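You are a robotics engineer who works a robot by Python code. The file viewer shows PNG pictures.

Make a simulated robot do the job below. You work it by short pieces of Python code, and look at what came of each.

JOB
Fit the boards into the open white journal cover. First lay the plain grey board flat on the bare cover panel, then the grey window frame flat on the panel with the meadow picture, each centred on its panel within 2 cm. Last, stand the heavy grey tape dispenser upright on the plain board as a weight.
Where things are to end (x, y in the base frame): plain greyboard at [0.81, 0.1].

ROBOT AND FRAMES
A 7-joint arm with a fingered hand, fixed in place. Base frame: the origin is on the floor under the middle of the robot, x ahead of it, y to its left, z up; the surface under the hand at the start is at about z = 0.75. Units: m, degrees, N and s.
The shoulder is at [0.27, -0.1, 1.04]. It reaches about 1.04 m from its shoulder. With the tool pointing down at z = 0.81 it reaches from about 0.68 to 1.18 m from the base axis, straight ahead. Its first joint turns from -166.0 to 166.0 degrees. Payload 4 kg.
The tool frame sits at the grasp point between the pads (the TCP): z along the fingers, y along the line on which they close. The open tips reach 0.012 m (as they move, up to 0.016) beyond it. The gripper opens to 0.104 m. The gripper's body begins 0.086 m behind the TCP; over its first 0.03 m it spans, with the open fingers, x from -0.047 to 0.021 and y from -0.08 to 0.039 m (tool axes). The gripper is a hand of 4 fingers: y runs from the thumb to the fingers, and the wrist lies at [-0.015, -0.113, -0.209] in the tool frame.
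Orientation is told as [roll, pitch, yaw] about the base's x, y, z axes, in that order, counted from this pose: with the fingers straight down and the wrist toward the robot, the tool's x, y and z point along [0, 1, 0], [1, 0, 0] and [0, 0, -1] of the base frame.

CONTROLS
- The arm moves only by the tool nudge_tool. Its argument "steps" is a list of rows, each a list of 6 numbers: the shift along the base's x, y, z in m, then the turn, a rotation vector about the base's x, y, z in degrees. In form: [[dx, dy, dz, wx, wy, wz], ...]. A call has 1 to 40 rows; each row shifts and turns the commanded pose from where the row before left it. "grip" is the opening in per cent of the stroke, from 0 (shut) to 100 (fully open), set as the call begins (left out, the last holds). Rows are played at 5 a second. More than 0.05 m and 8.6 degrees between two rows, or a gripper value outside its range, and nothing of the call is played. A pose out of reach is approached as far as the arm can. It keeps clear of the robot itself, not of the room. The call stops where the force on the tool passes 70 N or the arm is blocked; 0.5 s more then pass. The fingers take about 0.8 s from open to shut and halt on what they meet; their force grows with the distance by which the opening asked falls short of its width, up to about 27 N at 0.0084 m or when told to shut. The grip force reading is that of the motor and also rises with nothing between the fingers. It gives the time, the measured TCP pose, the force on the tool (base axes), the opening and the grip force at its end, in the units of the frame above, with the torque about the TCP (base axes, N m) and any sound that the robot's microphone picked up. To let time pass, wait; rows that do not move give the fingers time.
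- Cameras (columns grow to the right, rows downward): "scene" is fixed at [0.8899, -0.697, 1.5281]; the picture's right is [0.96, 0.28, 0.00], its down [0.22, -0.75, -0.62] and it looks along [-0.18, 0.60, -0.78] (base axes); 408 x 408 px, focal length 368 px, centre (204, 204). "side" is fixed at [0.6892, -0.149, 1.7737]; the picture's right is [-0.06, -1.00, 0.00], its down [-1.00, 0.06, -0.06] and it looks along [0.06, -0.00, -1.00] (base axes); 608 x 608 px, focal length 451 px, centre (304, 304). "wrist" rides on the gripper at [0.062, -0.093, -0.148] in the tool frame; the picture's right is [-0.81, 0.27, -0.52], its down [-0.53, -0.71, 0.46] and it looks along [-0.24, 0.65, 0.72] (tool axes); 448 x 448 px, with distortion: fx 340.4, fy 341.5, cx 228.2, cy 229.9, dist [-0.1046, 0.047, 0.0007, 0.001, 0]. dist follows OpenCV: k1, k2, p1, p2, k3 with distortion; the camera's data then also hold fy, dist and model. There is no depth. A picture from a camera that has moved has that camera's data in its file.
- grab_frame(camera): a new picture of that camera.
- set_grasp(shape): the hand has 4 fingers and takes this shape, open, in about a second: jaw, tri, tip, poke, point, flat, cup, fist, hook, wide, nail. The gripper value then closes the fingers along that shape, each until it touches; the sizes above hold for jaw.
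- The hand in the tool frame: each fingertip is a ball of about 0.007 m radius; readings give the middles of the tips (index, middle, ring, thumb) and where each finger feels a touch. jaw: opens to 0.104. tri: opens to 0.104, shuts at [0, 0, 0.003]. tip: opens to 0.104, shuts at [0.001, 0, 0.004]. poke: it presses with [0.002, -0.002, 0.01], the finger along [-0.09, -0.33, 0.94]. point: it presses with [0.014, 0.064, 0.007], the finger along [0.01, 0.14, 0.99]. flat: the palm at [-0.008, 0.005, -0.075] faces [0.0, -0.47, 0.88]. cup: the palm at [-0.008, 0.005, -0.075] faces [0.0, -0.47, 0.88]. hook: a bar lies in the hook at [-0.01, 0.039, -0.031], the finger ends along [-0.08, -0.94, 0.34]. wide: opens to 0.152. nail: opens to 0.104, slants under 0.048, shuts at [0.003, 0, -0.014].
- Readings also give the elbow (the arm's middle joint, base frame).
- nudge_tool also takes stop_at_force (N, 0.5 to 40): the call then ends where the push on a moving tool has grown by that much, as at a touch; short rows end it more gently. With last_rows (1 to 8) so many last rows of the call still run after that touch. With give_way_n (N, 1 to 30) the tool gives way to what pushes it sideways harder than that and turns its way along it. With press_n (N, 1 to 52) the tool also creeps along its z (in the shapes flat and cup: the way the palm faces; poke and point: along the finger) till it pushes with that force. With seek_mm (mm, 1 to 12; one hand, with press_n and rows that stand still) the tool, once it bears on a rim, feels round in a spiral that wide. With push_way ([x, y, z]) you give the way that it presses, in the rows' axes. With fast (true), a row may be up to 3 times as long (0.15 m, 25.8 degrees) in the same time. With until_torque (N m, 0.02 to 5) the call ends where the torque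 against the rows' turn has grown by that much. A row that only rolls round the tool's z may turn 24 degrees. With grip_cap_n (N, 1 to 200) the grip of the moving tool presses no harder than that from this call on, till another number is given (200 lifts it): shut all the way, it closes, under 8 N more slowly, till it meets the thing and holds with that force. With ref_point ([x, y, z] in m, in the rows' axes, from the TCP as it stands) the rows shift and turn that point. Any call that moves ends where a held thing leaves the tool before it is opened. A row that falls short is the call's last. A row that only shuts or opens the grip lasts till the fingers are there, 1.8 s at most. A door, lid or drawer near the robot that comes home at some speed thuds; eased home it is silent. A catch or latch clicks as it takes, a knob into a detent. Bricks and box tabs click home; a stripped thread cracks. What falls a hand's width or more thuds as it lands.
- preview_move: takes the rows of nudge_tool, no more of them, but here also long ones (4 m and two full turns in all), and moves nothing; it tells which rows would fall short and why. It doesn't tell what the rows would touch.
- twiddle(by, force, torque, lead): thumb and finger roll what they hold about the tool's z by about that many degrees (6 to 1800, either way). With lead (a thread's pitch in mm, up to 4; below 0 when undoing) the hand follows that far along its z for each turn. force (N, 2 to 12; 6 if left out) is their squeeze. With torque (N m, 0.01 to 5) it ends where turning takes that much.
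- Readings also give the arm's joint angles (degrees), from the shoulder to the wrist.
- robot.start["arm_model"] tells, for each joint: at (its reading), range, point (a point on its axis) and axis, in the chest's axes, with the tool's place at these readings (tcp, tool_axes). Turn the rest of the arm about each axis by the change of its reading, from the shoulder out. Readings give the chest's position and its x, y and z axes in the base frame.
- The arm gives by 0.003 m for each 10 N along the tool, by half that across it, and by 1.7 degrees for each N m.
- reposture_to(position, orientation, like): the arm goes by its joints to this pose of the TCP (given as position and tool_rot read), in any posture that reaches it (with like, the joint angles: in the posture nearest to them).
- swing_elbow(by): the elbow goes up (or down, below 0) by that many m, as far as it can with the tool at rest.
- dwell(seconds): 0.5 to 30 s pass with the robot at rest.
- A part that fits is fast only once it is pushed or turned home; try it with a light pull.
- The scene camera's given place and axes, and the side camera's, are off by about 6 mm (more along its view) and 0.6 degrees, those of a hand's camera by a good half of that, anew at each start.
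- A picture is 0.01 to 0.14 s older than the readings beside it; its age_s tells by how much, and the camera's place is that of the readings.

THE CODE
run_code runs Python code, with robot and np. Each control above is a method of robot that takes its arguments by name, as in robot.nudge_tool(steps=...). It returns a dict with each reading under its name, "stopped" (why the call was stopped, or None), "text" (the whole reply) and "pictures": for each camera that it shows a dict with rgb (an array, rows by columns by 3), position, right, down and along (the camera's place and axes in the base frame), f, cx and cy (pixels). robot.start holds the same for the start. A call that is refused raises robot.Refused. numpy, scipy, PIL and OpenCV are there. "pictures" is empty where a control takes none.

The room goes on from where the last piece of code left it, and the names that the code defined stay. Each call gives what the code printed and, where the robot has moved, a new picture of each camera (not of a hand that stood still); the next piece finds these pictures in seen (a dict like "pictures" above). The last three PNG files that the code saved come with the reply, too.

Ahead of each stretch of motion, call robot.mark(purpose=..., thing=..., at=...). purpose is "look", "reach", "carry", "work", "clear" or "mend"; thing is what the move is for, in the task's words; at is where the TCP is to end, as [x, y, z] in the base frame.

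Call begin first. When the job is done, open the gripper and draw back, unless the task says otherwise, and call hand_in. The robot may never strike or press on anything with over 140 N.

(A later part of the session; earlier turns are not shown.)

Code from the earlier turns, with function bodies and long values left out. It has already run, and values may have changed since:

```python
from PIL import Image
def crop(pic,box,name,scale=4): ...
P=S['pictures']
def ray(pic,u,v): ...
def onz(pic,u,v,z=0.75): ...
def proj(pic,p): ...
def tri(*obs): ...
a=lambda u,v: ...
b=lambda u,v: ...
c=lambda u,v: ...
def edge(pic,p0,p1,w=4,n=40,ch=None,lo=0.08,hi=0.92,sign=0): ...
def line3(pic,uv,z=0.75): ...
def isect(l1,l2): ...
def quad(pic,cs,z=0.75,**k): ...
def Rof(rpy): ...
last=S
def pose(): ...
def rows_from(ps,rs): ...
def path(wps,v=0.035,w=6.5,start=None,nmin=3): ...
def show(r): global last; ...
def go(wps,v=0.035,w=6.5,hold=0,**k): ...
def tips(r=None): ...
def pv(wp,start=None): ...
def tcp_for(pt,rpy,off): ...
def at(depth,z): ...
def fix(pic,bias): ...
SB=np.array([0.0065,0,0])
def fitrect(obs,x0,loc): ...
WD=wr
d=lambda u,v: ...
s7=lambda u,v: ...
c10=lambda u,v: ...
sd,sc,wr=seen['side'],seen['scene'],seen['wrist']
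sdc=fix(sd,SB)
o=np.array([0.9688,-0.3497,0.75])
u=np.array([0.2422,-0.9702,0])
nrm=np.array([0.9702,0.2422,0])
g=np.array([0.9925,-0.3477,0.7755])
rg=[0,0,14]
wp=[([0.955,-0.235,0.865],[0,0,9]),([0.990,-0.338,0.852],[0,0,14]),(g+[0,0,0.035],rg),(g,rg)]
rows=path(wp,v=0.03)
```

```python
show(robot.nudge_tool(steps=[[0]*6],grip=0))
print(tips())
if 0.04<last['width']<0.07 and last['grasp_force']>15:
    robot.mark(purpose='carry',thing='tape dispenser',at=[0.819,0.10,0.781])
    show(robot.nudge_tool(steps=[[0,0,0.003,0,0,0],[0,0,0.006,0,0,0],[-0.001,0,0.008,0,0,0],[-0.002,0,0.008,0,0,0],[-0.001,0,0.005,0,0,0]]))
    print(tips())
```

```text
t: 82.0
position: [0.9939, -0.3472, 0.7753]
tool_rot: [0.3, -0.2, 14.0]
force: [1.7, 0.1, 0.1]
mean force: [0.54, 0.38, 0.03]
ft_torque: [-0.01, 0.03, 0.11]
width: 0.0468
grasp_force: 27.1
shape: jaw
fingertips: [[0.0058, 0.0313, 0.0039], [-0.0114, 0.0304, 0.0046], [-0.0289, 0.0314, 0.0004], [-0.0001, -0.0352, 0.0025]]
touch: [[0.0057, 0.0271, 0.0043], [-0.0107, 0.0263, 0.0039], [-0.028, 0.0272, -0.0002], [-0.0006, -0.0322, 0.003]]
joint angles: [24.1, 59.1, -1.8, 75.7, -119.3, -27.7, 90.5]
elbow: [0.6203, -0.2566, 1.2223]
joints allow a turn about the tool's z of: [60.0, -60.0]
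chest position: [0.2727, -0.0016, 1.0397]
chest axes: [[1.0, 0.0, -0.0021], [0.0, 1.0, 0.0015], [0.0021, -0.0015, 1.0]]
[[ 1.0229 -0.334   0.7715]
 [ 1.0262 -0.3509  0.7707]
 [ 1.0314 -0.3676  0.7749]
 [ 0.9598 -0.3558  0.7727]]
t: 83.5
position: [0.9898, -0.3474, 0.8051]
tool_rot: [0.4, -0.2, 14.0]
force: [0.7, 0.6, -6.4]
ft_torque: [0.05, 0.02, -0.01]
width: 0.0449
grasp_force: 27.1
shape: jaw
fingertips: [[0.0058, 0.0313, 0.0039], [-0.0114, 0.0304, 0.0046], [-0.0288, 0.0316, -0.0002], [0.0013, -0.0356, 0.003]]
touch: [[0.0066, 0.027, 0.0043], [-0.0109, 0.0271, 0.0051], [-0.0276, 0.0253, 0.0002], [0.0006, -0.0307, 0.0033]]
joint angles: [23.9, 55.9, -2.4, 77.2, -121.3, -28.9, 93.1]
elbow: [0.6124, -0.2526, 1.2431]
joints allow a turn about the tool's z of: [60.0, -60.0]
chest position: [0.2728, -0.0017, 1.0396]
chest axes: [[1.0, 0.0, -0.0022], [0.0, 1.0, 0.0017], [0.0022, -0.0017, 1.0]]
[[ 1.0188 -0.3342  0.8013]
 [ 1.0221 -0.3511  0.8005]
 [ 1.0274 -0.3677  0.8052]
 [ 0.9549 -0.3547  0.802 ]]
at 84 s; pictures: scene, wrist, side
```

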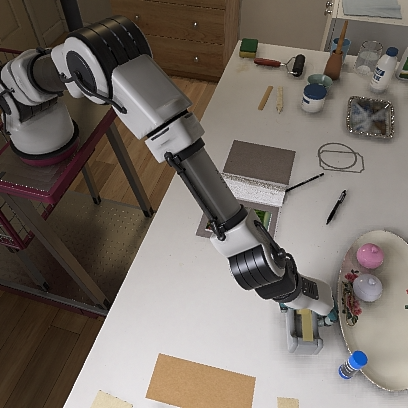

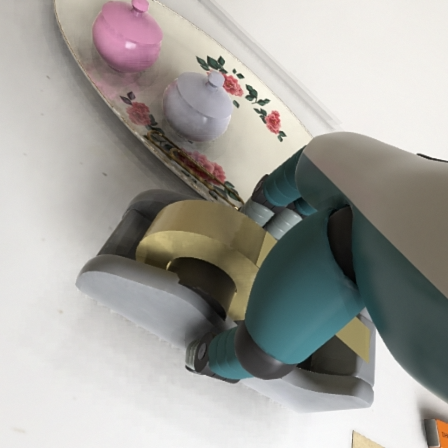

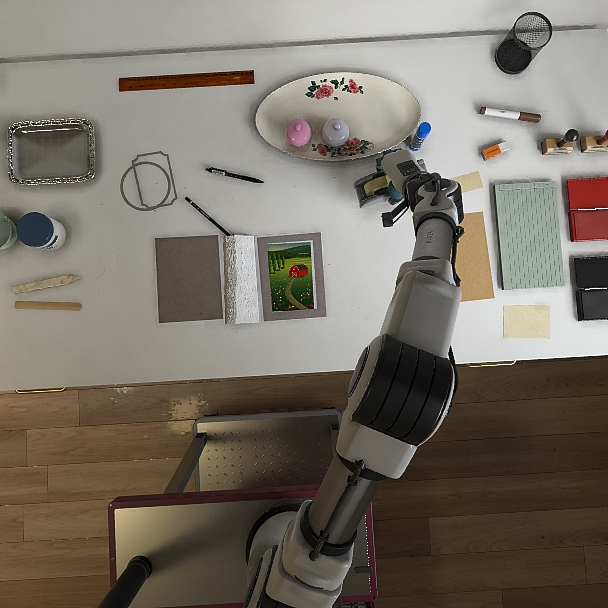

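```python
wp=[([0.968,-0.29,0.83],[0,0,21]),([0.865,-0.02,0.832],[0,0,68]),([0.814,0.102,0.808],[0,0,89]),([0.812,0.106,0.789],[0,0,90])]
go(wp,v=0.03,w=5)
print(tips())
if not last['stopped'] and last['force'][2]<-4:
    show(robot.nudge_tool(steps=[[0,0,-0.0025,0,0,0]]*5,stop_at_force=5))
```

```text
t: 88.3
position: [0.8098, 0.1051, 0.7888]
tool_rot: [-0.2, 0.0, 90.3]
force: [0.6, 0.6, -6.2]
ft_torque: [0.01, 0.09, -0.03]
width: 0.0444
grasp_force: 27.1
shape: jaw
fingertips: [[0.0058, 0.0313, 0.0039], [-0.0114, 0.0304, 0.0046], [-0.0272, 0.0311, 0.0], [0.0001, -0.0364, 0.0027]]
touch: [[0.0054, 0.0275, 0.0041], [-0.0108, 0.0273, 0.004], [-0.0271, 0.0259, 0.0], [-0.0001, -0.0318, 0.0033]]
joint angles: [5.0, 48.1, 19.7, 102.9, -136.4, -32.9, 59.9]
elbow: [0.6108, -0.1146, 1.2953]
joints allow a turn about the tool's z of: [180.0, -270.0]
chest position: [0.2731, 0.0011, 1.0395]
chest axes: [[1.0, 0.0001, -0.0021], [-0.0001, 1.0, 0.0006], [0.0021, -0.0006, 1.0]]
[[0.8038 0.1364 0.7849]
 [0.8211 0.1356 0.7842]
 [0.8368 0.1363 0.7889]
 [0.8099 0.0687 0.7861]]
t: 90.2
position: [0.8119, 0.1049, 0.7786]
tool_rot: [-0.3, 0.1, 90.2]
force: [-0.2, 0.7, -4.8]
ft_torque: [-0.01, 0.0, 0.0]
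width: 0.0444
grasp_force: 26.7
shape: jaw
fingertips: [[0.0058, 0.0313, 0.0039], [-0.0114, 0.0304, 0.0046], [-0.0272, 0.0311, 0.0], [0.0001, -0.0364, 0.0027]]
touch: [[0.006, 0.0273, 0.004], [-0.0106, 0.0261, 0.0034], [-0.0267, 0.0264, 0.0], [-0.0007, -0.0308, 0.0033]]
joint angles: [5.0, 49.3, 19.7, 102.7, -135.9, -32.1, 58.8]
elbow: [0.6135, -0.1178, 1.2889]
joints allow a turn about the tool's z of: [180.0, -270.0]
chest position: [0.2731, 0.001, 1.0395]
chest axes: [[1.0, 0.0, -0.0021], [0.0, 1.0, 0.0006], [0.0021, -0.0006, 1.0]]
stopped in row 5: the force on the tool changed by as much as was asked; the commanded pose now lies on the row's line, as far along as the tool got
at 90 s; pictures: scene, wrist, side
```

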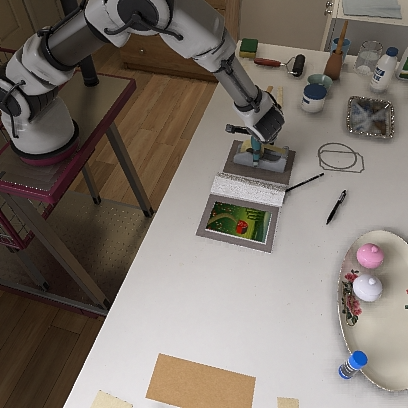

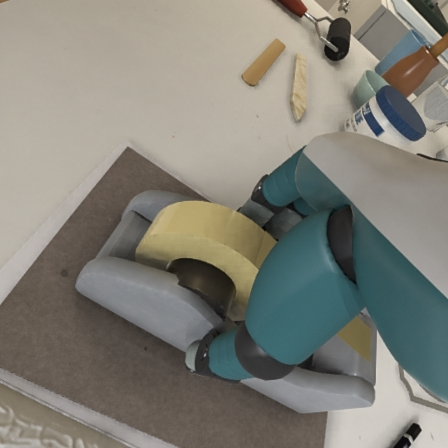

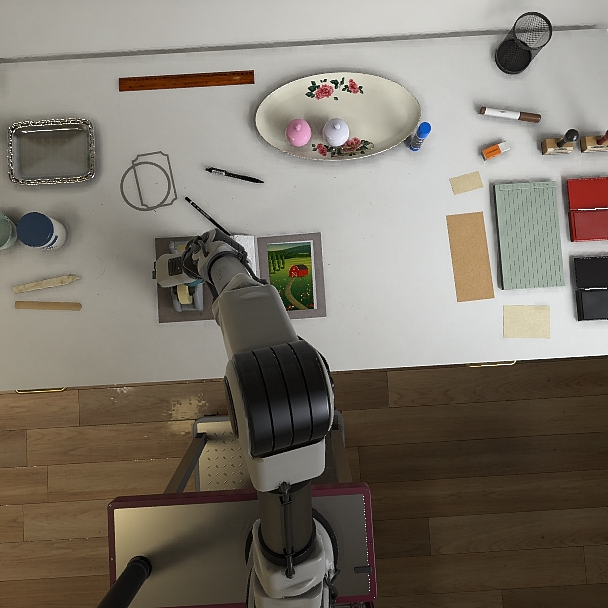

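```python
show(robot.nudge_tool(steps=[[0,0,-0.0015,0,0,0],[0]*6]))
if last['force'][2]>-3.5:
    robot.mark(purpose='clear',thing='tape dispenser',at=[0.76,0.21,0.95])
    p,r=pose()
    rows=[[0]*6]*2+path([(p+[0,0,0.04],r),(p+[-0.004,0.008,0.095],r),([0.76,0.21,0.95],r)],v=0.03)
    show(robot.nudge_tool(steps=rows,grip=90))
```

```text
t: 90.6
position: [0.8118, 0.105, 0.7784]
tool_rot: [-0.4, 0.0, 90.2]
force: [0.1, -0.5, -0.2]
ft_torque: [0.04, 0.0, -0.03]
width: 0.0446
grasp_force: 26.9
shape: jaw
fingertips: [[0.0058, 0.0313, 0.0039], [-0.0114, 0.0304, 0.0046], [-0.0272, 0.0311, 0.0], [0.0001, -0.0364, 0.0027]]
touch: [[0.0056, 0.027, 0.0039], [-0.0104, 0.0257, 0.0037], [-0.0265, 0.0255, -0.0003], [0.0, -0.0308, 0.0031]]
joint angles: [5.0, 49.4, 19.8, 102.8, -135.9, -32.0, 58.7]
elbow: [0.6135, -0.1178, 1.2889]
joints allow a turn about the tool's z of: [280.0, -270.0]
chest position: [0.273, 0.001, 1.0396]
chest axes: [[1.0, 0.0, -0.002], [0.0, 1.0, 0.0007], [0.002, -0.0007, 1.0]]
t: 95.0
position: [0.7605, 0.21, 0.9501]
tool_rot: [-0.4, 0.0, 90.3]
force: [-0.9, 0.6, -0.2]
ft_torque: [0.0, -0.01, -0.01]
width: 0.0918
grasp_force: 0.0
shape: jaw
fingertips: [[0.0062, 0.054, 0.0037], [-0.0105, 0.0539, 0.004], [-0.0281, 0.0543, 0.0009], [-0.0007, -0.0545, 0.0028]]
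joint angles: [-7.9, 30.0, 17.9, 104.7, -138.2, -39.0, 80.5]
elbow: [0.5111, -0.0537, 1.3863]
joints allow a turn about the tool's z of: [80.0, -160.0]
chest position: [0.2728, 0.0014, 1.0396]
chest axes: [[1.0, -0.0001, -0.0018], [0.0001, 1.0, 0.0003], [0.0018, -0.0003, 1.0]]
at 95 s; pictures: scene, wrist, side
```

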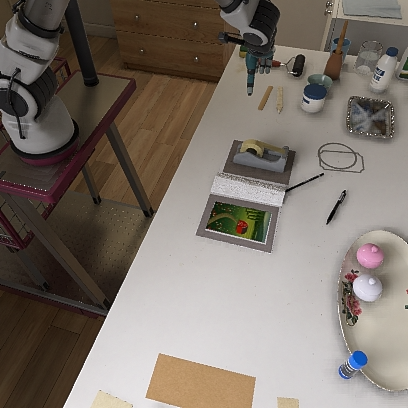

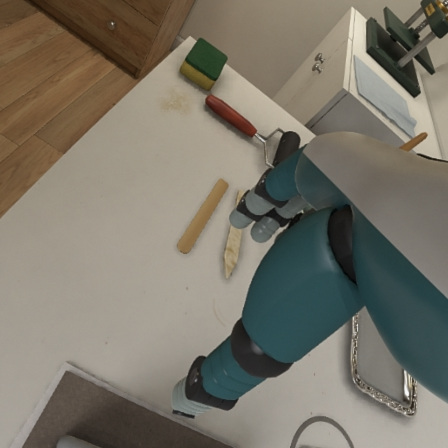

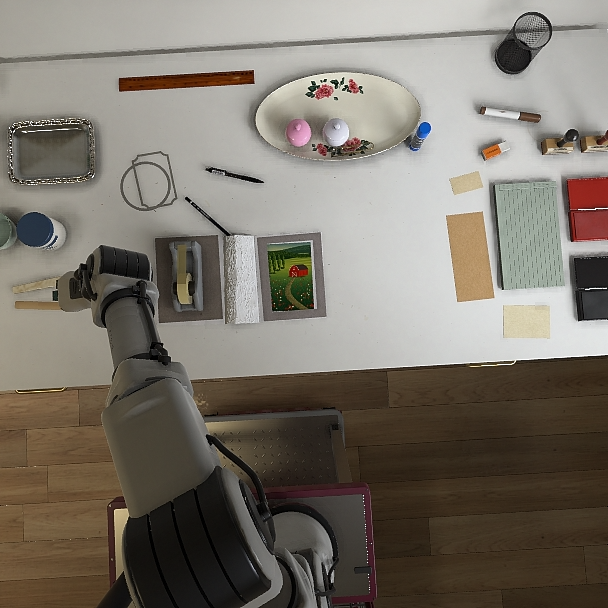

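```python
sd,sc=seen['side'],seen['scene']; sdc=fix(sd,SB)
crop(sd,(140,215,345,335),'a.png',6)
crop(sc,(185,125,305,265),'b.png',8)
print('board');quad(sdc,[(155.5,238.5),(218,235),(222.5,319),(159.3,323)],0.754,w=2)
print('frame');quad(sdc,[(257.3,237.8),(320.8,232.3),(326.5,316),(264,321)],0.753,w=2)
print('picture');quad(sdc,[(267,243.5),(310,241.5),(314,309),(272,311)],0.752,w=1.5)
df=np.abs(np.asarray(sd['rgb']).astype(float)-np.asarray(P['side']['rgb']).astype(float)).mean(2)
Image.fromarray(np.clip(df*4,0,255).astype('uint8')).crop((0,0,608,400)).resize((1216,800)).save('c.png')
```

```text
board
 corners [[0.9163, 0.1789], [0.9154, 0.0347], [0.7228, 0.0322], [0.7217, 0.1776]] 
  centre [0.819  0.1058] angles [np.float64(-0.35), np.float64(0.73), np.float64(0.46), np.float64(0.37)] sides [0.1442, 0.1926, 0.1454, 0.1946] res [0.0003, 0.0003, 0.0003, 0.0003]
frame
 corners [[0.9044, -0.0536], [0.9084, -0.2], [0.7146, -0.2023], [0.7121, -0.0597]] 
  centre [ 0.8099 -0.1289] angles [np.float64(1.55), np.float64(0.68), np.float64(1.0), np.float64(1.8)] sides [0.1464, 0.1939, 0.1426, 0.1925] res [0.0003, 0.0003, 0.0003, 0.0003]
picture
 corners [[0.8876, -0.0755], [0.8874, -0.1758], [0.7336, -0.1748], [0.7335, -0.0804]] 
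  centre [ 0.8105 -0.1266] angles [np.float64(-0.1), np.float64(-0.35), np.float64(0.08), np.float64(1.82)] sides [0.1003, 0.1538, 0.0944, 0.1542] res [0.0002, 0.0003, 0.0005, 0.0002]
at 95 s; pictures: a.png, b.png, c.png
```

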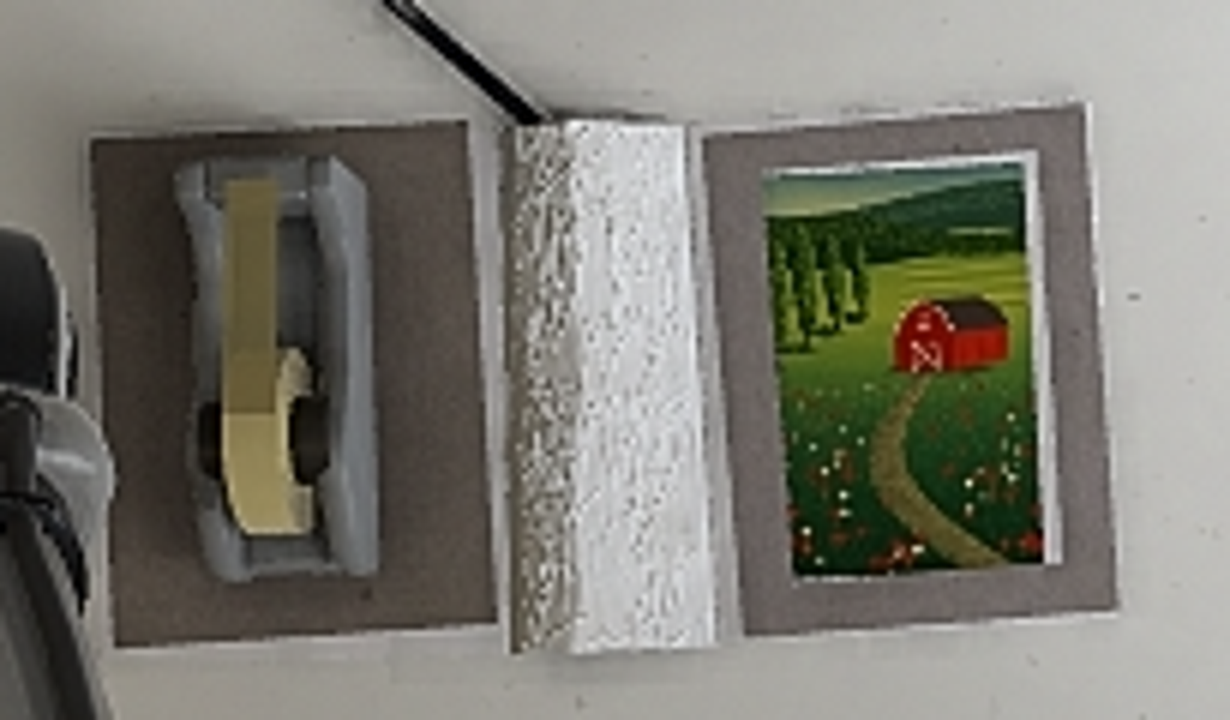

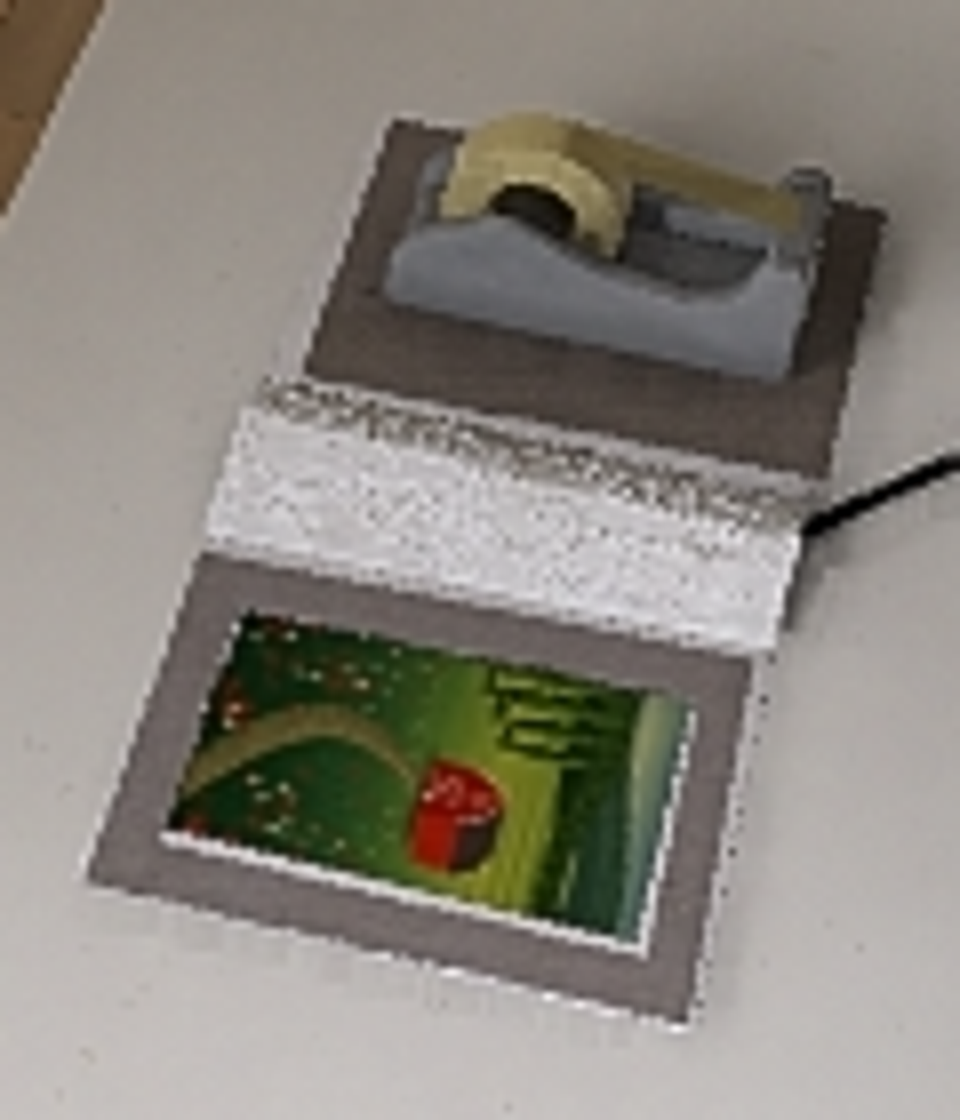

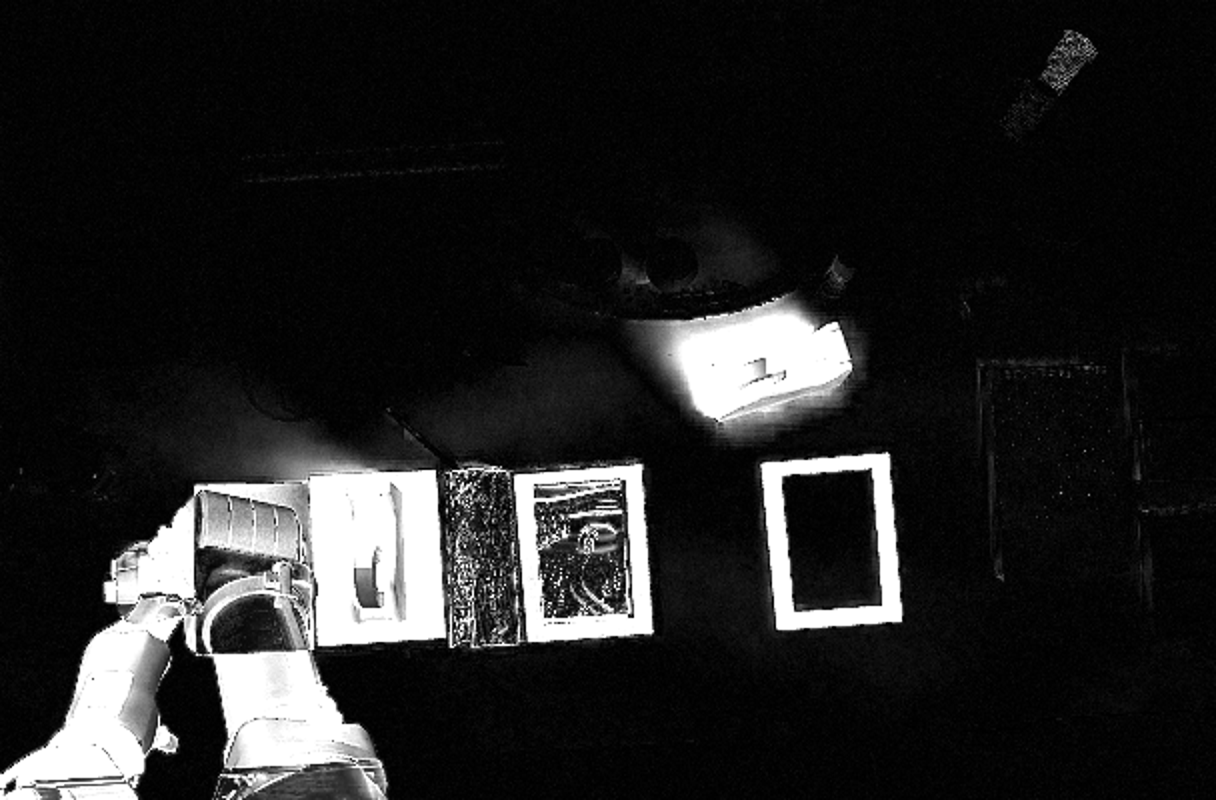

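Request:
hand_in()

```text
Handed in.
```

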